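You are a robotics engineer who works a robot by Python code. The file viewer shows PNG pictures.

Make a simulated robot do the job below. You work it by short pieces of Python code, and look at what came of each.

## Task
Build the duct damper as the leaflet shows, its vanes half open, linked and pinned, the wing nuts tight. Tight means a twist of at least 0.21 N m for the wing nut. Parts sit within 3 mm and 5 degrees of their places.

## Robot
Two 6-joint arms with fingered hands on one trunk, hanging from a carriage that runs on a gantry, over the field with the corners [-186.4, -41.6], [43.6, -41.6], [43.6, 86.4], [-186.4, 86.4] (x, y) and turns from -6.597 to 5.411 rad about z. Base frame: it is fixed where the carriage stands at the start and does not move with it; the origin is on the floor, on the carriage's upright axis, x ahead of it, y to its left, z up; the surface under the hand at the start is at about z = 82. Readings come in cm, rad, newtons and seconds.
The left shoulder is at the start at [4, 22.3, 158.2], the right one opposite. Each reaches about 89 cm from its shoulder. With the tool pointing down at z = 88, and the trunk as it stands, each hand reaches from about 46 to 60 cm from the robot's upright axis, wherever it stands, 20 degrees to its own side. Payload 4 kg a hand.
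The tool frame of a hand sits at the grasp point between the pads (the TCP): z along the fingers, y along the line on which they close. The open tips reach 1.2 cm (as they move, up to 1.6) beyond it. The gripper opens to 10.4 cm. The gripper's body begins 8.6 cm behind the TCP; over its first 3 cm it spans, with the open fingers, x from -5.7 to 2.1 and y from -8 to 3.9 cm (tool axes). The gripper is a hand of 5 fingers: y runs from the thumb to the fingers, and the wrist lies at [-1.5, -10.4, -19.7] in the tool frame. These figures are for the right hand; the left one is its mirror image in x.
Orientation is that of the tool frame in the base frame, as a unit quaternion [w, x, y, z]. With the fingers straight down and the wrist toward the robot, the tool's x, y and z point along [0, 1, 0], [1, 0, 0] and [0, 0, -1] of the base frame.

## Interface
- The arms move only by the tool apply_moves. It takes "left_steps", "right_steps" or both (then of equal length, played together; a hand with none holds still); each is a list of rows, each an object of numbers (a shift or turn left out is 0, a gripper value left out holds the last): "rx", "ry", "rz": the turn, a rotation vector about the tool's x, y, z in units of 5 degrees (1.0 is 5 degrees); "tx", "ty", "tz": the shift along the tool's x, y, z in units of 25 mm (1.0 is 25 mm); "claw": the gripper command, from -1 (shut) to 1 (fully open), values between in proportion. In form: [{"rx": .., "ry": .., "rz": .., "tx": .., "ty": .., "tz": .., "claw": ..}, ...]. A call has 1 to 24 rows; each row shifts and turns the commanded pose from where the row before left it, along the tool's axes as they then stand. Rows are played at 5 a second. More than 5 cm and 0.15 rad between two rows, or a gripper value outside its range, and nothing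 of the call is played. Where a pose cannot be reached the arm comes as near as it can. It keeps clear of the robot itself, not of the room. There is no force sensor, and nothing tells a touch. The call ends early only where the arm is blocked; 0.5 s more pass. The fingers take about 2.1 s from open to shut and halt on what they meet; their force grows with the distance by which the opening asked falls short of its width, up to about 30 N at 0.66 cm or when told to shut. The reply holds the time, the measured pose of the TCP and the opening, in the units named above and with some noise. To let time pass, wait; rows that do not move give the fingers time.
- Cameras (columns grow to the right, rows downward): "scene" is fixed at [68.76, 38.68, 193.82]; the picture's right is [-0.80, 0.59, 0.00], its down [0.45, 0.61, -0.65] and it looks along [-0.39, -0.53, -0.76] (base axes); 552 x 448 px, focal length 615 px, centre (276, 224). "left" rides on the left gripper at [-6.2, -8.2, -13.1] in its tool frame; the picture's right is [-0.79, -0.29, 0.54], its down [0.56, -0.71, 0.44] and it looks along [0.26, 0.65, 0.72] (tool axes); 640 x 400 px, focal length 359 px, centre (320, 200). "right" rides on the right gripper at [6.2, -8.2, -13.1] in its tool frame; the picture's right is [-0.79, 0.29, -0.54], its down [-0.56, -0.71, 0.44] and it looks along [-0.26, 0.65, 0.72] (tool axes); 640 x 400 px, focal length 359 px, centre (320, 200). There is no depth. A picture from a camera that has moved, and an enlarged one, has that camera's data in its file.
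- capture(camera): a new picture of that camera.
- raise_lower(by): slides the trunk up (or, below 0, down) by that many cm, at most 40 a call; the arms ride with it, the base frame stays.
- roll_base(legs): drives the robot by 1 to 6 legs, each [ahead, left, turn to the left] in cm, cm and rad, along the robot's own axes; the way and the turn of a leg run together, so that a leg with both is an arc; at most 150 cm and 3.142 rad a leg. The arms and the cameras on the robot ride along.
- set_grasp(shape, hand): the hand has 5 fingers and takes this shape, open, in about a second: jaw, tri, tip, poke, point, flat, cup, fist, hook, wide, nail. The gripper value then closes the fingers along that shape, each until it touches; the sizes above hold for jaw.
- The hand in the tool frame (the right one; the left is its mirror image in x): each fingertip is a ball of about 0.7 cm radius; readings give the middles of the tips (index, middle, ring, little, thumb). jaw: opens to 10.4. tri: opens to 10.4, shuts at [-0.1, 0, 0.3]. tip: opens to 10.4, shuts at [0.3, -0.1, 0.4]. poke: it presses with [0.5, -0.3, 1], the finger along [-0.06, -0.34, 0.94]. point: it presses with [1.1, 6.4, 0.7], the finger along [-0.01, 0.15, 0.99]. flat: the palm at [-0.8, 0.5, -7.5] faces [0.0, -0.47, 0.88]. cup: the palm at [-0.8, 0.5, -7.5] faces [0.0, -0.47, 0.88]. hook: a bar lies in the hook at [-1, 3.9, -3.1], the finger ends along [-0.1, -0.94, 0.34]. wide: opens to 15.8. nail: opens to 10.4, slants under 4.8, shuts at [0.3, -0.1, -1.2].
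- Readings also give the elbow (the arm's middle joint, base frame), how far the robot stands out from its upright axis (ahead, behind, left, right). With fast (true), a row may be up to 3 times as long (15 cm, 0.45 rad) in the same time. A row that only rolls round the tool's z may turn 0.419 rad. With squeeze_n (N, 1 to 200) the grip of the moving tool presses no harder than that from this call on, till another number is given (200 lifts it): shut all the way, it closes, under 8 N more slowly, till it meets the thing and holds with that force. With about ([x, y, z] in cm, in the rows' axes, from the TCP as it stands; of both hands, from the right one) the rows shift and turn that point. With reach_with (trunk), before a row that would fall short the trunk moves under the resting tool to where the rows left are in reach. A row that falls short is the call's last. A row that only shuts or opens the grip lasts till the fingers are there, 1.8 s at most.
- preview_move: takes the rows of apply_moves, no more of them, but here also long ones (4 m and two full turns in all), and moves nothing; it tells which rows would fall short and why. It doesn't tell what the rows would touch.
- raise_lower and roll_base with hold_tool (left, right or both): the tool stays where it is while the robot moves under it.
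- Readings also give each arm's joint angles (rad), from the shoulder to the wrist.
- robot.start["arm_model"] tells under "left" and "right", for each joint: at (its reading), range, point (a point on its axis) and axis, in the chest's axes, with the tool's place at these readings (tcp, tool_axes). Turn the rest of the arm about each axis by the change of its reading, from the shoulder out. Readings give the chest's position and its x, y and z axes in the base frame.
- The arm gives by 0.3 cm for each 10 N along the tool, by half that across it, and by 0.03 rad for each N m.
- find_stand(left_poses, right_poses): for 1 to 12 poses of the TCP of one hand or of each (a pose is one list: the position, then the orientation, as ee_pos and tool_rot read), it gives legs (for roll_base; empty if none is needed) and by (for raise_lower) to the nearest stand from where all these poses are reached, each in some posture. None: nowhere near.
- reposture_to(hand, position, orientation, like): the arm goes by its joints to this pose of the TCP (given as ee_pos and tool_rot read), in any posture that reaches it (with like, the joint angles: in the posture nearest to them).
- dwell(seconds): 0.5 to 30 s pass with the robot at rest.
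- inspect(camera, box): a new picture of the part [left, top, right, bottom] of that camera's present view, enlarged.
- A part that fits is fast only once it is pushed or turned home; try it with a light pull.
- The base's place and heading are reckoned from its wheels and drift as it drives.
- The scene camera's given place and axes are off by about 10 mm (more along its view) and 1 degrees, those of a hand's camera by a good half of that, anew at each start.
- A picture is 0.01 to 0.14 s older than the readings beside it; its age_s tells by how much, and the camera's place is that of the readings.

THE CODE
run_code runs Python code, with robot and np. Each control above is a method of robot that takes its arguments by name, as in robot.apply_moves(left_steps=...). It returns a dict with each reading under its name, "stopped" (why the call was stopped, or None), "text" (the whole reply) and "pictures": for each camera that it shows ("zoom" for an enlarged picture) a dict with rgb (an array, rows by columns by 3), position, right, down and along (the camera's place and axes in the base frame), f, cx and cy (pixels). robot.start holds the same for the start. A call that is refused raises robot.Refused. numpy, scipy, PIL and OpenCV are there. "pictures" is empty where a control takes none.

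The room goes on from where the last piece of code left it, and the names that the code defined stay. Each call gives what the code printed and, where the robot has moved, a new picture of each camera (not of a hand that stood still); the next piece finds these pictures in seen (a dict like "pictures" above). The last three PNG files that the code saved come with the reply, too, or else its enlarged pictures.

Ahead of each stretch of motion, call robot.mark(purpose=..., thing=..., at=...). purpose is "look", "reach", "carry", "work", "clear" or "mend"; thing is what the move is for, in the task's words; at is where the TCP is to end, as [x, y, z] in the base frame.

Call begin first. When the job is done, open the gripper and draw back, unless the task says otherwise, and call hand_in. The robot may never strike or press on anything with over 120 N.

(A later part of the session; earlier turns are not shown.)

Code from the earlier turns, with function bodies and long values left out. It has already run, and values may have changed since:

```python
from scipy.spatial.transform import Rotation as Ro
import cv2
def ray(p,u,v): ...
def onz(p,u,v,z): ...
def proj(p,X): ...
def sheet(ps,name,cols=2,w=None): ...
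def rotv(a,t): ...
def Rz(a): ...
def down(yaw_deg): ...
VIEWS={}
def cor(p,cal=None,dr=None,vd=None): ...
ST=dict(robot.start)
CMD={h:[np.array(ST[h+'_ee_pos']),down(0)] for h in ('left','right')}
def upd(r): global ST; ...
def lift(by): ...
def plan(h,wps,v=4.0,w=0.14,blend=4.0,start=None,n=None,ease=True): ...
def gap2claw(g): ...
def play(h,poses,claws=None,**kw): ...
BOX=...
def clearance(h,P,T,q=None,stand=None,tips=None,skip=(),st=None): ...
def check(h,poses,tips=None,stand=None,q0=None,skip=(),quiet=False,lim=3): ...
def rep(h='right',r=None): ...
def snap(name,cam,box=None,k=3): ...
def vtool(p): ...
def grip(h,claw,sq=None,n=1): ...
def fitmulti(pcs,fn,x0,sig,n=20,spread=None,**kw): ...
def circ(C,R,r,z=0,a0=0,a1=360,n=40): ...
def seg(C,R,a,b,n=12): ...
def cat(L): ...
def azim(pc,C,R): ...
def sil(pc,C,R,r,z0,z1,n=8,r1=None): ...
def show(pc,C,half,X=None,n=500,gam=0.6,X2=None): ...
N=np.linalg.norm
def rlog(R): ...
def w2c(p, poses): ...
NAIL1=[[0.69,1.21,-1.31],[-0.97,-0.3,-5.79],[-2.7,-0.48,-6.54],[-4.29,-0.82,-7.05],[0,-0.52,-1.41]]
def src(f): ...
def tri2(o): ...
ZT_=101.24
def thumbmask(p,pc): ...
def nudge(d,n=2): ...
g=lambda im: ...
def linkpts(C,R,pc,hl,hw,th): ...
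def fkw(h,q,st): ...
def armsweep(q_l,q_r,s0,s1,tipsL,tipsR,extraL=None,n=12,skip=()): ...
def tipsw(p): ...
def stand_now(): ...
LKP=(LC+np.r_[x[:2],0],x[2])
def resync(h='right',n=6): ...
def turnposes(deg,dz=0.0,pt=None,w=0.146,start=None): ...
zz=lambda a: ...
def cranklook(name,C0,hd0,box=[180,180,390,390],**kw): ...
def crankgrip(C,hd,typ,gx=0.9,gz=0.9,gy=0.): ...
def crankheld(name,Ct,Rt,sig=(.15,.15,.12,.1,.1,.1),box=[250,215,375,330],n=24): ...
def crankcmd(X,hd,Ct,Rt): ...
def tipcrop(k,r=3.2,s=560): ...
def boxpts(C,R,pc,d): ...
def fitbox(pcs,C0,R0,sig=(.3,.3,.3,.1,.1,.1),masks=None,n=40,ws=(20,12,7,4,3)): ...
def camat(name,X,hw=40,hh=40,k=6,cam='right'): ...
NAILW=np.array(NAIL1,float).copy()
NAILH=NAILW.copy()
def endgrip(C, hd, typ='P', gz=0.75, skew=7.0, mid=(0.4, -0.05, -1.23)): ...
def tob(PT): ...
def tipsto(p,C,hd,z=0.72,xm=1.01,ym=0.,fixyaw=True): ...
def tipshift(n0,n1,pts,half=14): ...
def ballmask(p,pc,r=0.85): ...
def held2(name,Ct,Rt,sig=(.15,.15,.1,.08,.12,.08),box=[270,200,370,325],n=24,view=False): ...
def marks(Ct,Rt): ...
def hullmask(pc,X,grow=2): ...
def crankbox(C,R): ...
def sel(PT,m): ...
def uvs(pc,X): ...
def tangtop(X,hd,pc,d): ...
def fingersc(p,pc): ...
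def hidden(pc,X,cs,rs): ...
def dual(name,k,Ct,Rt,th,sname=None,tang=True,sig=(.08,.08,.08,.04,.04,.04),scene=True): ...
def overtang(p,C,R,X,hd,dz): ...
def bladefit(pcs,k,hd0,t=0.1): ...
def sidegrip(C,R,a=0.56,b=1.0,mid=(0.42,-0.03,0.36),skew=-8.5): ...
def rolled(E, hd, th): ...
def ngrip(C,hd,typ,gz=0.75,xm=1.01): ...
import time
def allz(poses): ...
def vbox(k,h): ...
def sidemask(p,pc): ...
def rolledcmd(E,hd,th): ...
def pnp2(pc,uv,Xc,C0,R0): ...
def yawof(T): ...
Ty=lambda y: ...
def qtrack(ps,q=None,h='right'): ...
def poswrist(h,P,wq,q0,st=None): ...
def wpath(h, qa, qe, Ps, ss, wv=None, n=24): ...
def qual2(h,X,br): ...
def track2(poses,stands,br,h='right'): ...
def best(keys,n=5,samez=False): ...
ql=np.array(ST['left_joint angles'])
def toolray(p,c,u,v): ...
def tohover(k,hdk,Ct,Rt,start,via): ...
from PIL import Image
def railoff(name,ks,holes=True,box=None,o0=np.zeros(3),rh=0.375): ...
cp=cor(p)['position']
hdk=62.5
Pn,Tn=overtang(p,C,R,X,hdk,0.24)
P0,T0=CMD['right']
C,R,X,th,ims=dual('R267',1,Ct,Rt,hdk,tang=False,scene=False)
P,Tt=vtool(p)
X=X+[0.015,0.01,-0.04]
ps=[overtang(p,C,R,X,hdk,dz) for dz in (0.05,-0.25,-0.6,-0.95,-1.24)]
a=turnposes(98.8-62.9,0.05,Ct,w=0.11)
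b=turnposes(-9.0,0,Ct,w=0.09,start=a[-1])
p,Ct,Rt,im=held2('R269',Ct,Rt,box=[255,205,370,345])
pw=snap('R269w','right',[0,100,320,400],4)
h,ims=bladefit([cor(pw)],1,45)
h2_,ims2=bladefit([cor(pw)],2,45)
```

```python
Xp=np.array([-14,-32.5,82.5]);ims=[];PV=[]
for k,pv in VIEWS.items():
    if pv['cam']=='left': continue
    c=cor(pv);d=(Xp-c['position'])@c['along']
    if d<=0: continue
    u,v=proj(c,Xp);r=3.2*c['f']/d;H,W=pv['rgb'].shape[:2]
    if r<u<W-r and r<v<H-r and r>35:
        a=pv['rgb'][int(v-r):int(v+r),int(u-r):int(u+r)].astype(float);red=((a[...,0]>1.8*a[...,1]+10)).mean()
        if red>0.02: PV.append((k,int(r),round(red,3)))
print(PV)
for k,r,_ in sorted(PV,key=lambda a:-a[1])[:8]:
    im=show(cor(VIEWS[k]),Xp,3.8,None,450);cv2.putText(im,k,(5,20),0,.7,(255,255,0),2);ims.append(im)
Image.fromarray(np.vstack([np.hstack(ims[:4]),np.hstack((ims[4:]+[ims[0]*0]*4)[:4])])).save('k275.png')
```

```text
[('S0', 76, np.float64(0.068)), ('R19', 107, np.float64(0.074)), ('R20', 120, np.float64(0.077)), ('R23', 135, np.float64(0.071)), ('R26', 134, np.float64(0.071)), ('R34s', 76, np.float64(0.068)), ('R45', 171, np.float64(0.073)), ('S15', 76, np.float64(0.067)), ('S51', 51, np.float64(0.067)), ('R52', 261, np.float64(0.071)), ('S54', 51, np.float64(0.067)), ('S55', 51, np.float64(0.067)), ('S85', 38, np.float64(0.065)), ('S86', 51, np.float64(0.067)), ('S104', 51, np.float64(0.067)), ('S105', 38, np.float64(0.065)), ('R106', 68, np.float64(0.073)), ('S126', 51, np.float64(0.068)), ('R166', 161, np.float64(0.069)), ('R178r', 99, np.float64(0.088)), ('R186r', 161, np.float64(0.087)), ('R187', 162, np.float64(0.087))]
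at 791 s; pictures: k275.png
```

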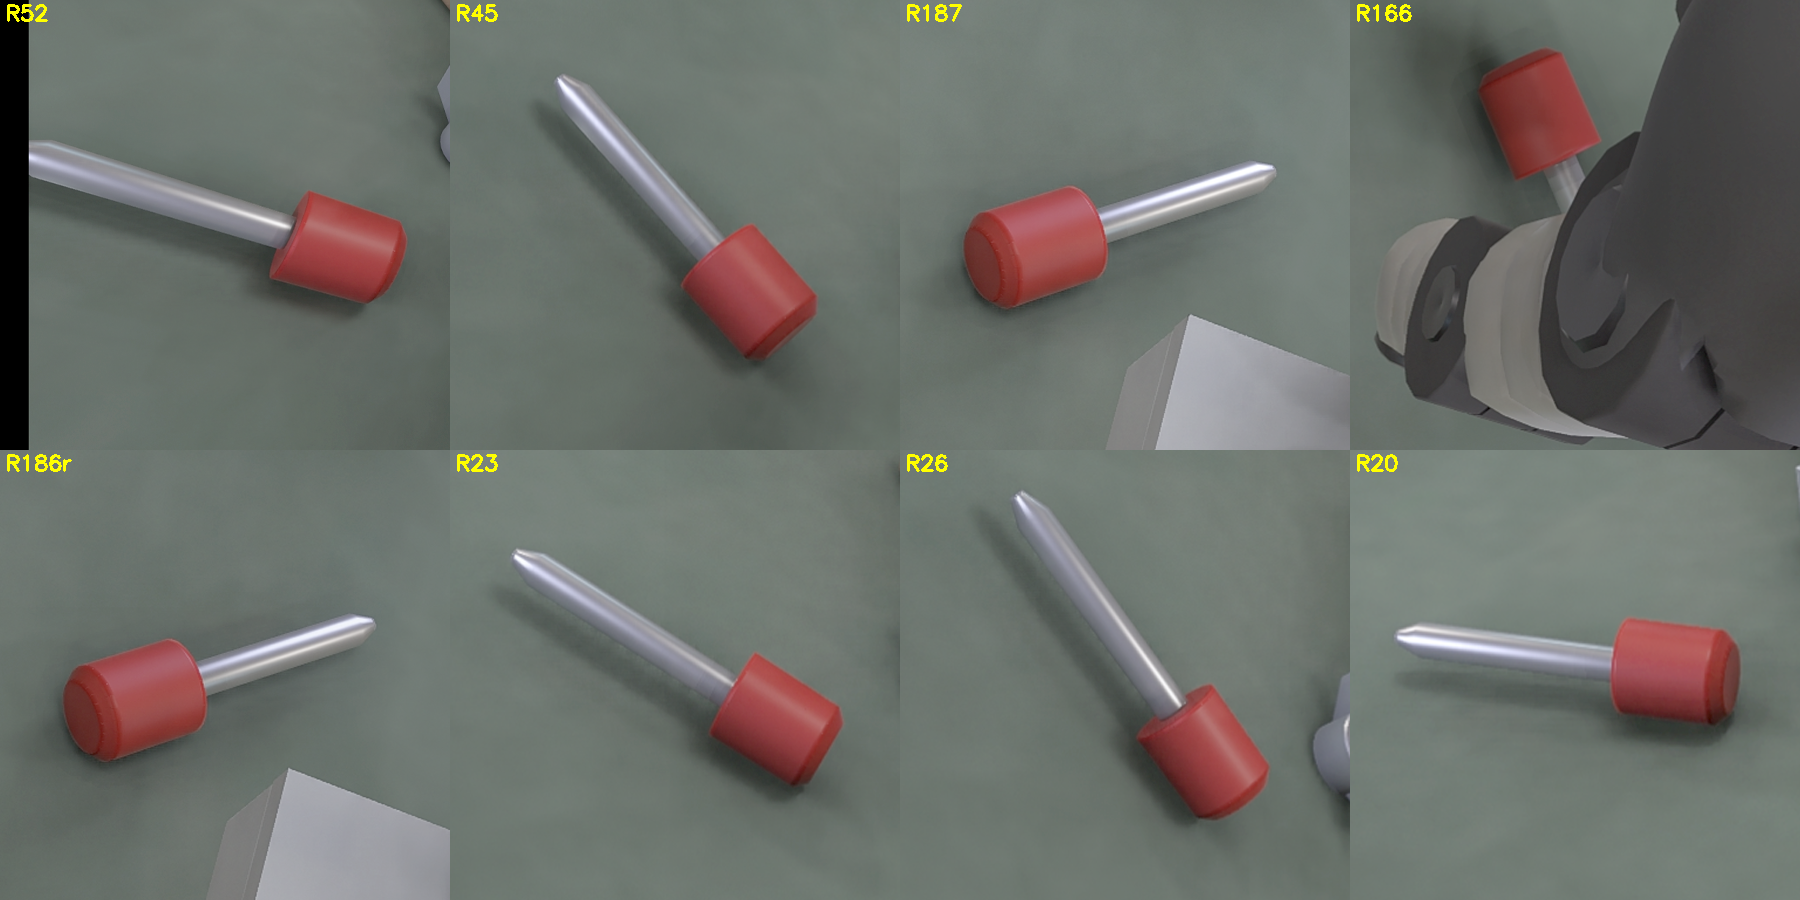

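```python
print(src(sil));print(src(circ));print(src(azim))
PN=dict(rh=0.77,hh=1.6,ht=1.85,rt=0.58,rs=0.3,ls=3.9,lt=4.35,rp=0.1)
def axR(a):
    a=np.array(a,float)/N(a);x=np.cross([0,1,0.1],a) if abs(a[2])>.7 else np.cross([0,0,1],a);x/=N(x);return np.c_[x,np.cross(a,x),a]
def pinpts(C,R,pc,m=None,d=None):
    m=m or PN;d=R.T@(pc['position']-C) if d is None else d;az=np.degrees(np.arctan2(d[1],d[0]));top=d[2]>m['ht'];e=d[2]/np.hypot(d[0],d[1])
    L=sil(pc,C,R,m['rh'],0.08,m['hh']-.05,10)+sil(pc,C,R,m['rs'],-m['ls'],-0.15-max(0,e)*.75,16)+sil(pc,C,R,m['rs'],-m['ls'],-m['lt'],3,m['rp'])+[circ(C,R,m['rh'],0,az-80,az+80,14),circ(C,R,m['rp'],-m['lt'],az-70,az+70,3)]
    L+=[circ(C,R,m['rt'],m['ht'],az+100,az+260,10) if top else circ(C,R,m['rt'],m['ht'],az-70,az+70,8)]
    return cat(L)
names=['R45','R23','R26','R20','R187','S15'];pcs=[cor(VIEWS[k]) for k in names]
tip=tri2([(c['position'],(lambda d:d/N(d))(ray(c,*(np.array(proj(c,Xp))+(np.array(uv)-225)/225*3.8*c['f']/((Xp-c['position'])@c['along']))))) for c,uv in zip(pcs,[(110,76),(64,103),(118,41),(46,186),(376,171)])]);print(tip)
hb=tri2([(c['position'],(lambda d:d/N(d))(ray(c,*(np.array(proj(c,Xp))+(np.array(uv)-225)/225*3.8*c['f']/((Xp-c['position'])@c['along']))))) for c,uv in zip(pcs,[(267,256),(283,245),(275,262),(272,216),(186,232)])]);print(hb,N(hb[0]-tip[0]))
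C0=hb[0];R0=axR(hb[0]-tip[0]);PN['lt']=N(hb[0]-tip[0]);PN['ls']=PN['lt']-.45;ks=list(PN)
ds={id(c):R0.T@(c['position']-C0) for c in pcs}
def fnp(x,c):
    i=[j for j,a in enumerate(pcs) if a is c][0];m={k:PN[k]+x[5+j] for j,k in enumerate(ks)};return pinpts(C0+x[:3]+np.r_[x[13+2*i:15+2*i],0],R0@Ro.from_rotvec([x[3],x[4],0]).as_matrix(),c,m,ds[id(c)])
S=[.2]*3+[.05]*2+[.08,.15,.15,.1,.04,.2,.2,.05]+[.08]*(2*len(pcs))
x,q,sd=fitmulti(pcs,fnp,np.zeros(len(S)),S,n=6,spread=np.array(S)*.2,gmin=0.008,ws=(10,6,4,3));print(q,x.round(2))
PN={k:round(PN[k]+x[5+j],3) for j,k in enumerate(ks)};PC0=C0+x[:3];PR0=R0@Ro.from_rotvec([x[3],x[4],0]).as_matrix();print(PN,PC0,PR0[:,2],np.degrees(np.arctan2(PR0[1,2],PR0[0,2])))
x2=x.copy();x2[5:13]=0
ims=[show(c,Xp,3.8,fnp(x2,c)[0],450) for c in pcs];Image.fromarray(np.vstack([np.hstack(ims[:3]),np.hstack(ims[3:])])).save('k276.png')
```

```text
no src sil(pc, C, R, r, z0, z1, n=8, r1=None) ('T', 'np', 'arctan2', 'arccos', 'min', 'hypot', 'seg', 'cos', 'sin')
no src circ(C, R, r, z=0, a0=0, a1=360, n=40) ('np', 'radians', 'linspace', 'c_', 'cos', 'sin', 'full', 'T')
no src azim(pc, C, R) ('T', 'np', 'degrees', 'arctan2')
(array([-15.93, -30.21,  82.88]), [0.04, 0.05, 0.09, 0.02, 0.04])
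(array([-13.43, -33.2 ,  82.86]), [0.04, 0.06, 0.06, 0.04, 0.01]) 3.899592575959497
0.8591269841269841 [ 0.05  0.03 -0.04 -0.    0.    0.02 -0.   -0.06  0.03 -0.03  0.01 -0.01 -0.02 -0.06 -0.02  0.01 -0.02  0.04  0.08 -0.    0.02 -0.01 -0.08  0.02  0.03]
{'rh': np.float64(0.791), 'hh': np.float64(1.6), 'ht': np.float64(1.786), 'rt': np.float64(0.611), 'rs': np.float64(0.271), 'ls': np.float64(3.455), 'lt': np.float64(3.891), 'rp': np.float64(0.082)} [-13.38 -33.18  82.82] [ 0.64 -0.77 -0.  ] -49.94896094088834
at 791 s; pictures: k276.png
```

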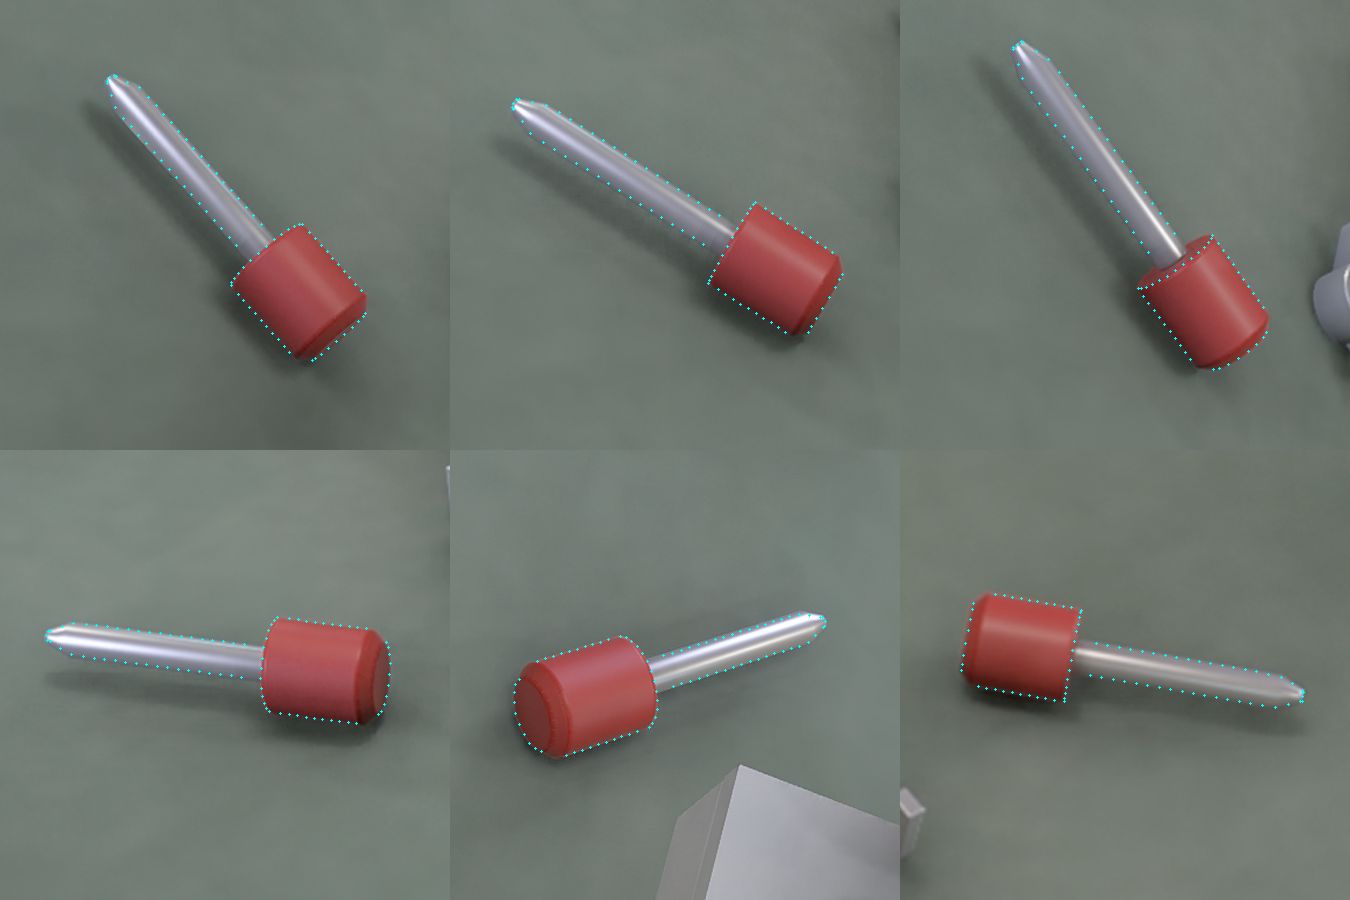

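```python
HOLE=np.array([12.11,-31.31,101.86]);NPM=np.array([0.38,-0.1,-1.27])
def pinpick(sk=-7,dz=0.25):
    T=down(40+sk)@rotv(np.array([1.,0,0]),np.radians(-2));return PC0+PR0[:,2]*0.9+[0,0,dz]-T@NPM,T
Pp,Tp=pinpick();CtP=Tp.T@(PC0-Pp);AtP=Tp.T@PR0[:,2];print(CtP,AtP)
def pinplace(psi,h,Ct_=None,At_=None):
    Ct_=CtP if Ct_ is None else Ct_;At_=AtP if At_ is None else At_
    zt=np.array([0,0,1.])-At_*At_[2];zt/=N(zt);Bt=np.c_[zt,np.cross(At_,zt),At_];T=Rz(np.radians(psi))@Bt.T;return HOLE+[0,0,h]-T@Ct_,T
G=[(x,y,h) for x in range(-20,36,6) for y in range(9,42,6) for h in np.arange(-2.2,0.1,0.3)];zs=[144,150,156,162.3];SS=[g_+(z,) for g_ in G for z in zs]
t0=time.time();RES={}
TP={'pp':[(Pp,Tp)],'lqB':[ngrip(np.array([12.11,-31.3,101.06+dz]),0,'B',gz=.7,xm=0) for dz in (0,4)]}
for psi in (-110,-80,-50,-20,10): TP['pq%d'%psi]=[pinplace(psi,4.5),pinplace(psi,0.4)]
for nm,poses in TP.items():
    for br in (-1,1):
        Q,X=track2(poses,SS,br);RES[nm,br]=(Q.min(1).reshape(len(G),len(zs)),X[:,0].reshape(len(G),len(zs),6));print(nm,br,(RES[nm,br][0].max(1)>0.2).sum(),end=' | ')
print(time.time()-t0)
for psi in (-110,-80,-50,-20,10): print(psi,clearance('right',*tob(pinplace(psi,0.5)),tips=NAIL1)[:3])
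print(clearance('right',*tob((Pp,Tp)),tips=NAILH,skip=('redpin',))[:5])
```

```text
[ 1.27 -0.22 -1.02] [-0.99  0.12  0.01]
pp -1 103 | pp 1 76 | lqB -1 90 | lqB 1 89 | pq-110 -1 153 | pq-110 1 119 | pq-80 -1 136 | pq-80 1 173 | pq-50 -1 67 | pq-50 1 203 | pq-20 -1 20 | pq-20 1 124 | pq10 -1 6 | pq10 1 38 | 61.45206379890442
-110 [(-0.5, 'pinT2', 'nailj'), (0.9, 'crankT2', 'nailj'), (1.5, 'pinT3', 'nailj')]
-80 [(0.1, 'pinT3', 'nailj'), (0.6, 'pinT2', 'nailj'), (1.0, 'crankT3', 'nailj')]
-50 [(-0.5, 'pinT3', 'thumb'), (0.4, 'crankT3', 'thumb'), (1.3, 'shaft3', 'nailj')]
-20 [(-2.5, 'postL', 'cam'), (-1.1, 'nutL', 'wrist'), (-1.0, 'pinT4', 'palm')]
10 [(-0.5, 'pinT4', 'palm'), (0.0, 'crankT4', 'palm'), (0.1, 'shaft4', 'palm')]
[(0.3, 'table', 'tip4'), (2.2, 'nest', 'f3'), (2.2, 'postL', 'f3'), (2.3, 'apron', 'tip4'), (2.6, 'rail', 'f3')]
at 791 s; pictures: none, as the robot has not moved
```

```python
for ks in ([('lqB',1),('pp',1),('pq-80',1)],[('lqB',1),('pp',1),('pq-80',-1)],[('lqB',1),('pp',1),('pq-50',1)],[('pp',1),('pq-80',1)],[('pp',-1),('pq-80',-1)],[('lqB',1),('pq-80',1)],[('lqB',1),('pp',1)]): best(ks,5)
```

```text
[('lqB', 1), ('pp', 1), ('pq-80', 1)] 
   -2 21 -0.4 0.37 [156, 144, 150]
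   -20 21 -0.1 0.35 [150, 144, 156]
   4 21 -0.4 0.34 [144, 144, 156]
   -14 21 -0.1 0.31 [144, 144, 156]
   -8 21 -0.4 0.30 [156, 144, 150]
[('lqB', 1), ('pp', 1), ('pq-80', -1)] 
   -14 15 -0.1 0.45 [150, 150, 144]
   -20 21 -0.1 0.42 [150, 144, 144]
   -20 15 -0.1 0.40 [156, 150, 144]
   -2 15 -0.4 0.40 [162.3, 150, 150]
   -2 21 -0.4 0.39 [156, 144, 150]
[('lqB', 1), ('pp', 1), ('pq-50', 1)] 
   -20 21 -0.1 0.42 [150, 144, 156]
   -2 21 -0.4 0.39 [156, 144, 156]
   -14 15 -0.1 0.38 [150, 150, 156]
   16 9 -0.7 0.38 [144, 144, 162.3]
   -2 15 -0.4 0.37 [162.3, 150, 156]
[('pp', 1), ('pq-80', 1)] 
   -2 21 -0.4 0.37 [144, 150]
   -20 21 -0.1 0.35 [144, 156]
   4 21 -0.4 0.34 [144, 156]
   -14 21 -0.1 0.31 [144, 156]
   -8 21 -0.4 0.30 [144, 150]
[('pp', -1), ('pq-80', -1)] 
   -20 21 -0.1 0.56 [150, 144]
   -14 21 -0.1 0.51 [150, 150]
   -2 27 -0.4 0.49 [144, 150]
   -20 27 -0.1 0.49 [144, 144]
   -8 21 -0.4 0.49 [150, 150]
[('lqB', 1), ('pq-80', 1)] 
   -8 27 -0.1 0.49 [150, 156]
   -14 27 -0.1 0.47 [144, 156]
   16 27 -0.4 0.46 [156, 162.3]
   -2 27 -0.1 0.44 [156, 162.3]
   28 21 -0.7 0.43 [150, 162.3]
[('lqB', 1), ('pp', 1)] 
   -20 15 -0.1 0.55 [156, 150]
   -8 9 -0.4 0.47 [162.3, 150]
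   -2 9 -0.4 0.46 [162.3, 150]
   -20 9 -0.1 0.45 [156, 150]
   -14 9 -0.4 0.45 [162.3, 150]
at 791 s; pictures: none, as the robot has not moved
```

```python
G=[(x,y,h) for x in range(-10,11,4) for y in (16,19,22,25) for h in (-.55,-.45,-.35,-.25)];zs=[142,145,148,151,154,157,160];SS=[g_+(z,) for g_ in G for z in zs];RES={}
for nm in ('lqB','pp','pq-80'):
    Q,X=track2(TP[nm],SS,1);RES[nm,1]=(Q.min(1).reshape(len(G),len(zs)),X[:,0].reshape(len(G),len(zs),6))
ks=[('lqB',1),('pp',1),('pq-80',1)];best(ks,4);best(ks,4,True)
for g_ in ((-2,22,-.35),(2,22,-.35)):
    j=G.index(g_)
    for k in ks: print(g_,k,RES[k][0][j].round(2),RES[k][1][j][2].round(2))
def fitlink(pcs,C0,R0,sig=(.3,.3,.05,.005,.005,.02),masks=None,n=20,ws=(12,8,5,3,3),spread=None):
    pose=lambda x:(C0+x[:3],Ro.from_rotvec(x[3:]).as_matrix()@R0);fn=lambda x,c:linkpts(*pose(x),c,11.82,0.71,0.8)
    x,q,sd=fitmulti(pcs,fn,np.zeros(6),sig,n=n,spread=np.array(sig)*.3 if spread is None else spread,masks=masks,gmin=0.008,ws=ws);C,R=pose(x)
    print('link q %.2f'%q,C,'x',R[:,0].round(4),'z',R[:,2].round(3),sd.round(3));ims=[]
    for c in pcs:
        im=g(c['rgb']).copy()
        for u,v in uvs(c,fn(x,c)[0]): cv2.circle(im,(int(round(u)),int(round(v))),1,(255,0,255),-1)
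        ims.append(im)
    return C,R,ims
CL,RL,ims=fitlink([cor(VIEWS['R263L'])],LKP[0],Rz(LKP[1]));Image.fromarray(ims[0]).save('k277.png')
```

```text
[('lqB', 1), ('pp', 1), ('pq-80', 1)] 
   -6 22 -0.2 0.43 [142, 145, 151]
   -6 25 -0.2 0.43 [142, 142, 151]
   -2 22 -0.3 0.40 [142, 142, 151]
   2 22 -0.5 0.39 [160, 142, 151]
[('lqB', 1), ('pp', 1), ('pq-80', 1)] samez
   -6 19 -0.2 0.34 [148]
   -2 19 -0.3 0.32 [148]
   -2 19 -0.5 0.30 [148]
   -2 19 -0.2 0.29 [148]
(-2, 22, -0.35) ('lqB', 1) [0.47 0.45 0.44 0.44 0.44 0.44 0.43] [-0.1   0.93  1.23 -1.54  1.57  1.08]
(-2, 22, -0.35) ('pp', 1) [ 0.4   0.36  0.1  -9.   -9.   -9.   -9.  ] [-0.4   0.73  0.45 -0.94  1.2   0.53]
(-2, 22, -0.35) ('pq-80', 1) [0.18 0.28 0.39 0.41 0.36 0.32 0.3 ] [-0.75  0.46  2.12  1.49  0.72 -2.57]
(2, 22, -0.35) ('lqB', 1) [-9.    0.56  0.55  0.52  0.51  0.5   0.5 ] [-0.28  1.03  1.29 -1.39  1.46  1.03]
(2, 22, -0.35) ('pp', 1) [ 0.37  0.25 -0.1  -9.   -9.   -9.   -9.  ] [-0.35  0.73  0.25 -0.93  1.3   0.39]
(2, 22, -0.35) ('pq-80', 1) [0.16 0.22 0.29 0.35 0.4  0.36 0.33] [-0.86  0.51  2.13  1.42  0.8  -2.45]
link q 0.87 [ 43.81 -49.52  83.86] x [ 1. -0.  0.] z [-0. -0.  1.] [0.01 0.01 0.02 0.   0.   0.  ]
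at 791 s; pictures: k277.png
```

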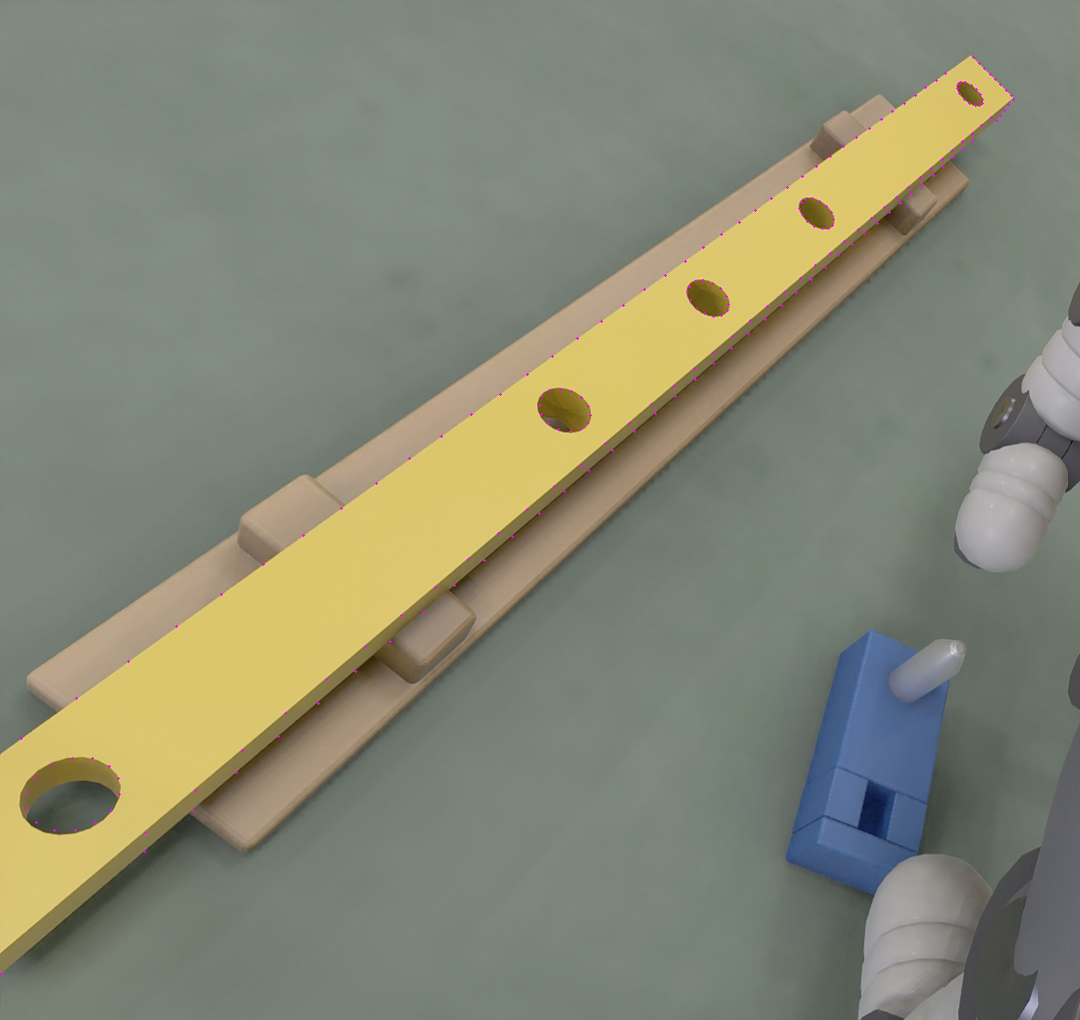

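```python
LK=dict(hl=11.82,hw=0.71,th=0.62,rh=0.35)
def linkpts2(C,R,pc,m=None,d=None,bottom=True):
    m=m or LK;hl,hw,th=m['hl'],m['hw'],m['th'];d=R.T@(pc['position']-C) if d is None else d;sy=np.sign(d[1])
    L=[seg(C,R,[-hl,s*hw,0],[hl,s*hw,0],50) for s in (-1,1)]+[seg(C,R,[s*hl,-hw,0],[s*hl,hw,0],8) for s in (-1,1)]
    if bottom: L+=[seg(C,R,[-hl,sy*hw,-th],[hl,sy*hw,-th],50)]
    L+=[circ(C+R@[x,0,0],R,m['rh'],0,n=22) for x in (-10.5,-3.5,0,3.5,10.5)]
    return cat(L)
c=cor(VIEWS['R263L']);ks=list(LK)
fn=lambda x,c:linkpts2(CL+x[:3],Ro.from_rotvec(x[3:6]).as_matrix()@RL,c,{k:LK[k]+x[6+j] for j,k in enumerate(ks)})
S=[.1,.1,.1,.003,.003,.01,.05,.03,.1,.03];x,q,sd=fitmulti([c],fn,np.zeros(10),S,n=20,spread=np.array(S)*.4,gmin=0.008,ws=(8,5,3,3));print(q,x.round(3),sd.round(3))
im=g(c['rgb']).copy()
for u,v in uvs(c,fn(x,c)[0]): cv2.circle(im,(int(round(u)),int(round(v))),1,(255,0,255),-1)
LK={k:round(LK[k]+x[6+j],3) for j,k in enumerate(ks)};CL=CL+x[:3];RL=Ro.from_rotvec(x[3:6]).as_matrix()@RL;print(LK,CL,RL[:,0])
Image.fromarray(cv2.resize(im[430:1000,0:620],None,fx=1.6,fy=1.6)).save('k278.png')
for uv,z in (((247,850),82.),((28,683),82.3),((243,843),82.3),((968,180),82.3),((425,670),83.2),((472,622),83.2),((310,478),83.2)): print(onz(c,*uv,z))
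```

```text
0.9710144927536232 [-0.03 -0.01  0.03 -0.    0.    0.   -0.01 -0.01  0.16  0.01] [0.01 0.   0.01 0.   0.   0.   0.03 0.   0.04 0.  ]
{'hl': np.float64(11.812), 'hw': np.float64(0.701), 'th': np.float64(0.778), 'rh': np.float64(0.365)} [ 43.78 -49.53  83.89] [1. 0. 0.]
[ 34.17 -50.8   82.  ]
[ 34.1  -47.93  82.3 ]
[ 34.14 -50.75  82.3 ]
[ 54.14 -50.74  82.3 ]
[ 36.55 -50.8   83.2 ]
[ 37.39 -50.75  83.2 ]
[ 37.49 -48.11  83.2 ]
at 791 s; pictures: k278.png
```

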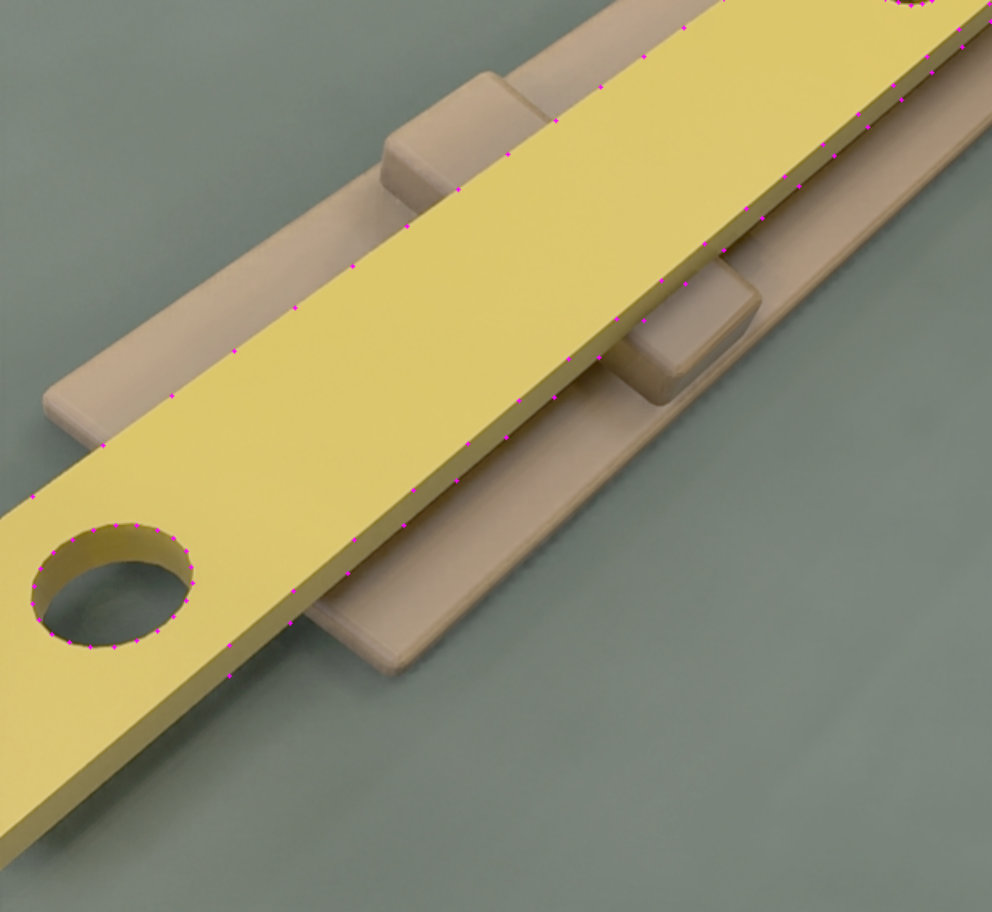

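```python
im=cv2.resize(g(c['rgb'])[730:990,0:230],None,fx=4,fy=4,interpolation=cv2.INTER_CUBIC)
for th_,col in ((0.55,(255,0,0)),(0.65,(0,255,0)),(0.78,(0,0,255))):
    X_=np.r_[circ(CL+RL@[-10.5,0,0],RL,LK['rh'],-th_,n=30)[0],seg(CL,RL,[-11.5,-LK['hw'],-th_],[-9,-LK['hw'],-th_],12)[0]]
    for u,v in uvs(c,X_): cv2.circle(im,(int((u+.5)*4),int((v-730+.5)*4)),2,col,-1)
Image.fromarray(im).save('k279.png')
```

```text
at 791 s; pictures: k279.png
```

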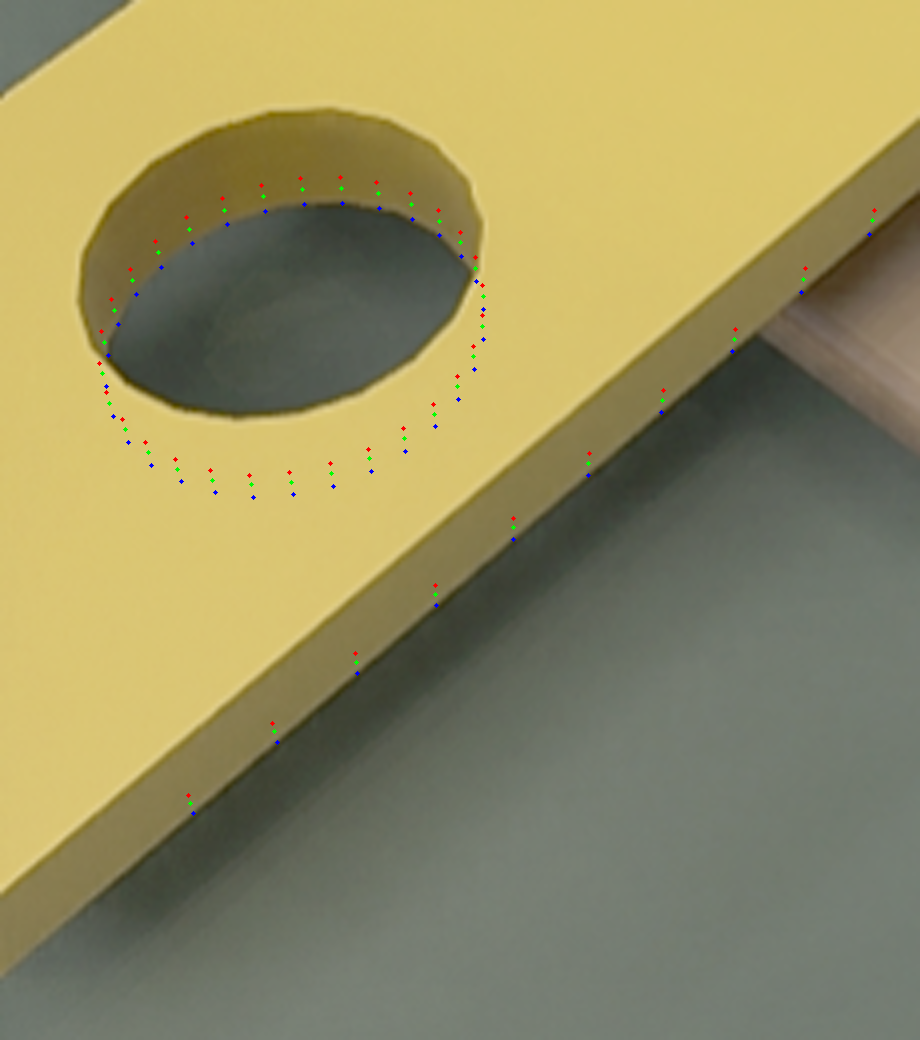

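```python
BOX['crankT1']=([21.8,-34.2,99.9],[23.4,-30.6,101.25]);BOX['pinT1']=([22.3,-31.6,101],[22.95,-31.0,102.7]);BOX['vane1']=vbox(1,45)
def linkgrip(C,R,gz=-0.27,sk=-11):
    T=R@down(90+sk)@rotv(np.array([1.,0,0]),np.radians(-2));return C+[0,0,gz]-T@NPM,T
NAIL3=NAILW.copy();NAIL3[0]=[.72,1.95,-1.17];NAIL3[4]=[.05,-2.1,-1.3]
P0,T0=CMD['right'];s0=stand_now();by=135.-s0[3];s2=s0[:3]+(135.,)
Pg,Tg=tob(linkgrip(CL,RL));Ph=Pg+[0,0,2.3-by]
ps=plan('right',[(P0+[0,0,5],T0),(np.array([31,-39,109.]),T0),(Ph,Tg)],v=3.5,w=0.14,blend=3)
q=check('right',ps,tips=NAILW);print(armsweep(ql,q,s0,s2,ST['left_fingertips'],NAIL3,n=10))
q=check('right',[(Pg,Tg)],tips=NAIL3,stand=s2,q0=q,lim=5)
s3=s0[:3]+(157.,);s4=(-3,21,-.35,157.);q=check('right',[(Pg+[0,0,1.5],Tg)],tips=NAIL3,stand=s2,q0=q,quiet=True)
print(armsweep(ql,q,s3,s4,ST['left_fingertips'],NAIL3,n=20),fkw('right',q,s4)[0],fkw('left',ql,s4)[0])
```

```text
rows 11 ikerr 0.01 maxdq 0.15 qend [ 0.3   0.79  0.    0.75 -1.97  1.85  0.59] min|q6| 1.28 margin 0.16(j6) [(0.9, 'pinT1', 'tip0', 0), (1.0, 'crankT1', 'tip4', 0), (1.2, 'shaft1', 'tip4', 0), (1.9, 'bush1', 'tip4', 0), (2.7, 'nutR', 'f3', 0)]
[(1.3, 'link', 'right', 'tip4', np.float64(1.0)), (4.3, 'link', 'right', 'tip4', np.float64(0.9)), (6.5, 'leaf12', 'right', 'j6', np.float64(0.8))]
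rows 1 ikerr 0.00 maxdq 0.10 qend [ 0.33  0.76  0.    0.65 -2.03  1.81  0.52] min|q6| 1.81 margin 0.20(j6) [(-0.3, 'link', 'tip0', 0), (0.8, 'table', 'tip4', 0), (2.8, 'apron', 'tip4', 0), (3.0, 'leaf7', 'j6', 0), (3.0, 'leaf8', 'j6', 0)]
[(5.8, 'pinT3', 'right', 'nailj', np.float64(1.0)), (5.9, 'crankT2', 'right', 'tip0', np.float64(0.9)), (6.0, 'pinT2', 'right', 'nailj', np.float64(0.9))] [ 12.63 -38.19 105.85] [ 43.35  35.95 117.25]
at 791 s; pictures: none, as the robot has not moved
```

```python
robot.mark(purpose='clear',thing='blue crank on tang 1',at=[23.2,-32.4,104.5])
grip('right',gap2claw(4.6))
robot.mark(purpose='reach',thing='yellow link',at=[44.1,-49.5,82.4])
play('right',ps,[None]*3+[gap2claw(2.7)]*(len(ps)-3))
p=snap('R270','right',[0,0,400,400],2)
lift(by);resync('right');rep()
p=snap('R271','right',[0,100,400,400],3);pc=cor(p)
def handm(p,pc):
    cs,rs=fingersc(p,pc);tm=thumbmask(p,pc);uv=uvs(pc,cs);rr=rs*pc['f']/((cs-pc['position'])@pc['along'])
    def mk(q):
        un=(q[:,0]-pc['cx'])/pc['f']*358.9+320;vn=(q[:,1]-pc['cy'])/pc['f']*358.9+200
        return (np.hypot(q[:,None,0]-uv[None,:,0],q[:,None,1]-uv[None,:,1])<rr[None]*0.95).any(1)|((un>345-0.3*(vn-290))&(vn>80)&~((un>470)&(vn>335)&(un<575)))
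    return mk
def fitlink(pcs,C0,R0,sig=(.2,.2,.05,.005,.005,.02),masks=None,n=20,ws=(12,8,5,3,3),spread=None,bottom=True):
    ds={id(c):R0.T@(c['position']-C0) for c in pcs};pose=lambda x:(C0+x[:3],Ro.from_rotvec(x[3:]).as_matrix()@R0);fn=lambda x,c:linkpts2(*pose(x),c,d=ds[id(c)],bottom=bottom)
    x,q,sd=fitmulti(pcs,fn,np.zeros(6),sig,n=n,spread=np.array(sig)*.3 if spread is None else spread,masks=masks,gmin=0.008,ws=ws);C,R=pose(x)
    print('link q %.2f'%q,C,'yaw %.2f pitch %.2f roll %.1f'%(np.degrees(np.arctan2(R[1,0],R[0,0])),np.degrees(np.arcsin(R[2,0])),np.degrees(np.arcsin(R[2,1]))),'sd',sd[:3].round(2),np.degrees(sd[3:]).round(2));ims=[]
    for c in pcs:
        im=g(c['rgb']).copy()
        for u,v in uvs(c,fn(x,c)[0]): cv2.circle(im,(int(round(u)),int(round(v))),1,(255,0,255),-1)
        ims.append(im)
    return C,R,ims
C,R,ims=fitlink([pc],CL,RL,masks=[handm(p,pc)]);print(((tipsw(p)[[0,4]]-C)@R).round(2),p['tips'][[0,4]]);Image.fromarray(ims[0]).save('k280.png')
```

```text
resync [ 0.08 -0.09 -0.03] [-0.05 -0.13 -0.1 ] sd [0.02 0.07 0.03]
right t 799.1 P [ 44.24 -49.65  84.59] dP [-0.03 -0.07 -0.03] dR [-0.    0.06 -0.02] gap 2.74 q [ 0.31  0.79  0.    0.73 -1.99  1.84  0.57]
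link q 0.55 [ 43.81 -49.52  83.92] yaw 0.12 pitch 0.06 roll -0.1 sd [0.01 0.01 0.02] [0.25 0.2  0.11]
[[ 0.01  1.91  2.  ]
 [-0.06 -2.31  1.83]] [[ 0.8   1.94 -1.25]
 [ 0.05 -2.22 -1.23]]
at 799 s; pictures: scene, right, left, k280.png
```

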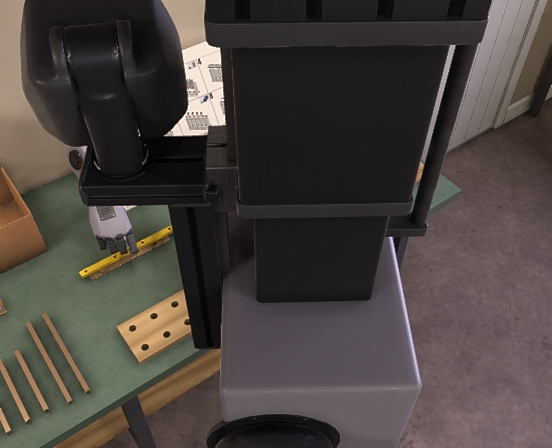

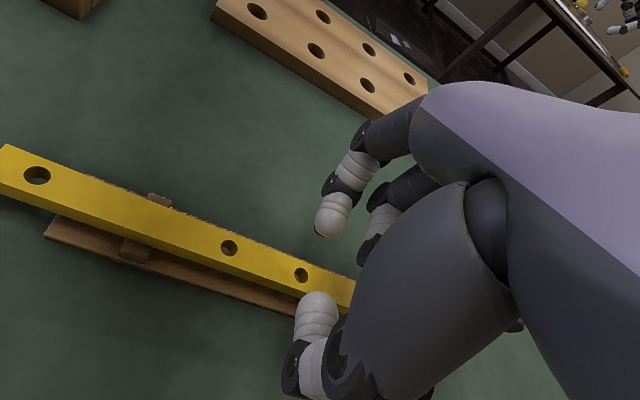

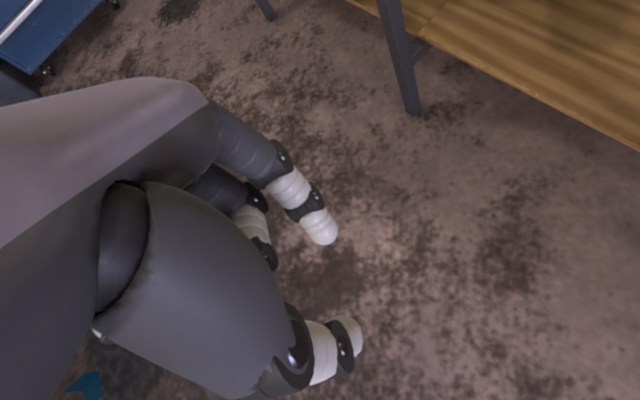

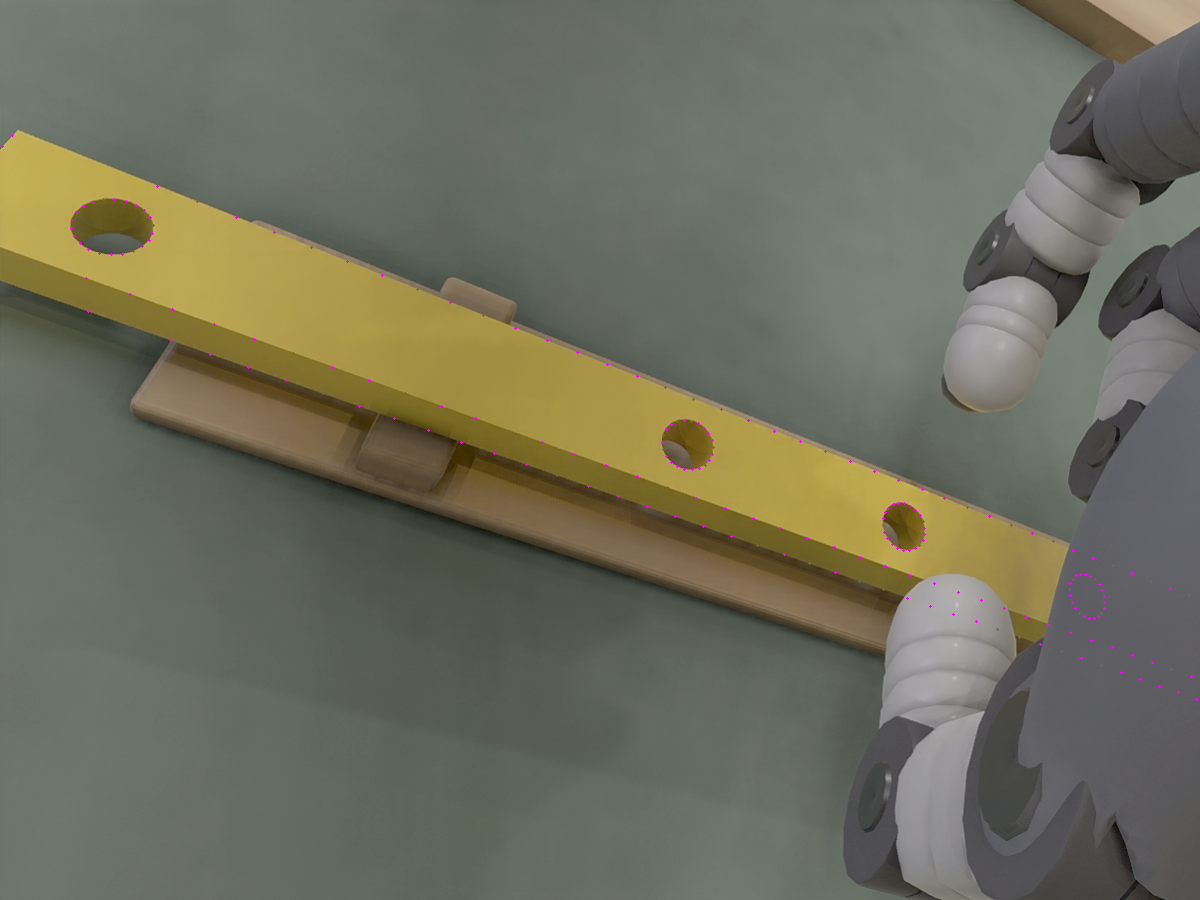

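```python
P,Tt=vtool(p);CL,RL=C,R;Pn,Tn=w2c(p,[(P+R@np.array([-0.03,0.15,-2.2]),Tt)])[0]
play('right',plan('right',[(Pn+[0,0,1.2],Tn),(Pn,Tn)],v=0.9,blend=.5))
grip('right',-1,6,3);rep()
p=snap('R272','right',[0,100,400,400],3);pc=cor(p)
C,R,ims=fitlink([pc],CL,RL,masks=[handm(p,pc)],sig=(.2,.2,.1,.05,.02,.05));print(((tipsw(p)[[0,4]]-C)@R).round(2),p['tips'][[0,4]])
pz=snap('R272z','right',[270,215,370,315],6);sheet([ims[0],g(pz['rgb'])],'k281.png')
```

```text
right t 802.3 P [ 44.16 -49.45  82.52] dP [-0.07 -0.01  0.1 ] dR [-0.02  0.02 -0.05] gap 1.02 q [ 0.34  0.76  0.    0.64 -2.04  1.81  0.52]
link q 0.50 [ 43.79 -49.56  84.05] yaw 0.47 pitch 0.01 roll -0.4 sd [0.01 0.01 0.02] [0.43 0.24 0.15]
[[-0.11  1.24 -0.26]
 [-0.02 -1.3  -0.29]] [[ 0.69  1.03 -1.22]
 [ 0.09 -1.44 -1.3 ]]
at 802 s; pictures: scene, right
```

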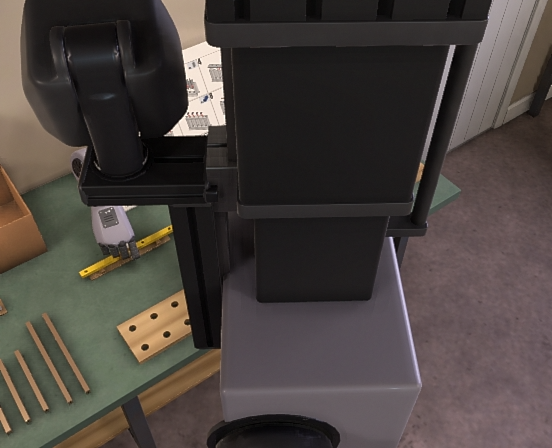

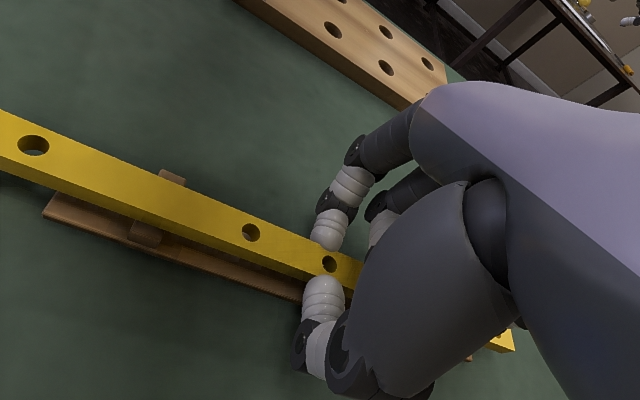

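```python
P,Tt=vtool(p);CtL,RtL=Tt.T@(C-P),Tt.T@R
def linkheld(name,CtL,RtL,sig=(.15,.15,.15,.06,.03,.04),**kw):
    p=snap(name,'right',[0,60,540,400],3);pc=cor(p);P,Tt=vtool(p)
    C,R,ims=fitlink([pc],P+Tt@CtL,Tt@RtL,masks=[handm(p,pc)],sig=sig,n=30,**kw);Cn,Rn=Tt.T@(C-P),Tt.T@R
    print('in hand d',(RtL.T@(Cn-CtL)).round(2),np.degrees(rlog(RtL.T@Rn)).round(2),'tips',((tipsw(p)[[0,4]]-C)@R).round(2).tolist());return p,Cn,Rn,ims[0]
robot.mark(purpose='carry',thing='yellow link onto the crank pins',at=[12.5,-31.2,100.3])
P0,T0=CMD['right'];play('right',[(P0+[0,0,z],T0) for z in (0.3,0.8,1.3,1.6)]);rep()
p,CtL,RtL,im=linkheld('R273',CtL,RtL)
upd(robot.dwell(seconds=1.0))
p,CtL,RtL,im=linkheld('R274',CtL,RtL);Image.fromarray(im).save('k282.png')
```

```text
right t 804.0 P [ 44.17 -49.5   83.99] dP [-0.07 -0.06 -0.03] dR [-0.08 -0.01 -0.  ] gap 0.96 q [ 0.31  0.78  0.    0.72 -2.    1.83  0.56]
link q 0.50 [ 43.81 -49.6   85.47] yaw 3.00 pitch -0.26 roll -1.4 sd [0.01 0.01 0.02] [0.42 0.24 0.14]
in hand d [ 0.01  0.01 -0.05] [-0.88  0.25  2.49] tips [[-0.06, 1.24, -0.19], [-0.04, -1.28, -0.23]]
link q 0.50 [ 43.79 -49.58  85.44] yaw 2.88 pitch -0.59 roll -1.3 sd [0.01 0.01 0.02] [0.42 0.24 0.14]
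in hand d [ 0.  0. -0.] [ 0.04  0.33 -0.11] tips [[-0.07, 1.24, -0.19], [-0.04, -1.28, -0.23]]
at 805 s; pictures: scene, right, k282.png
```

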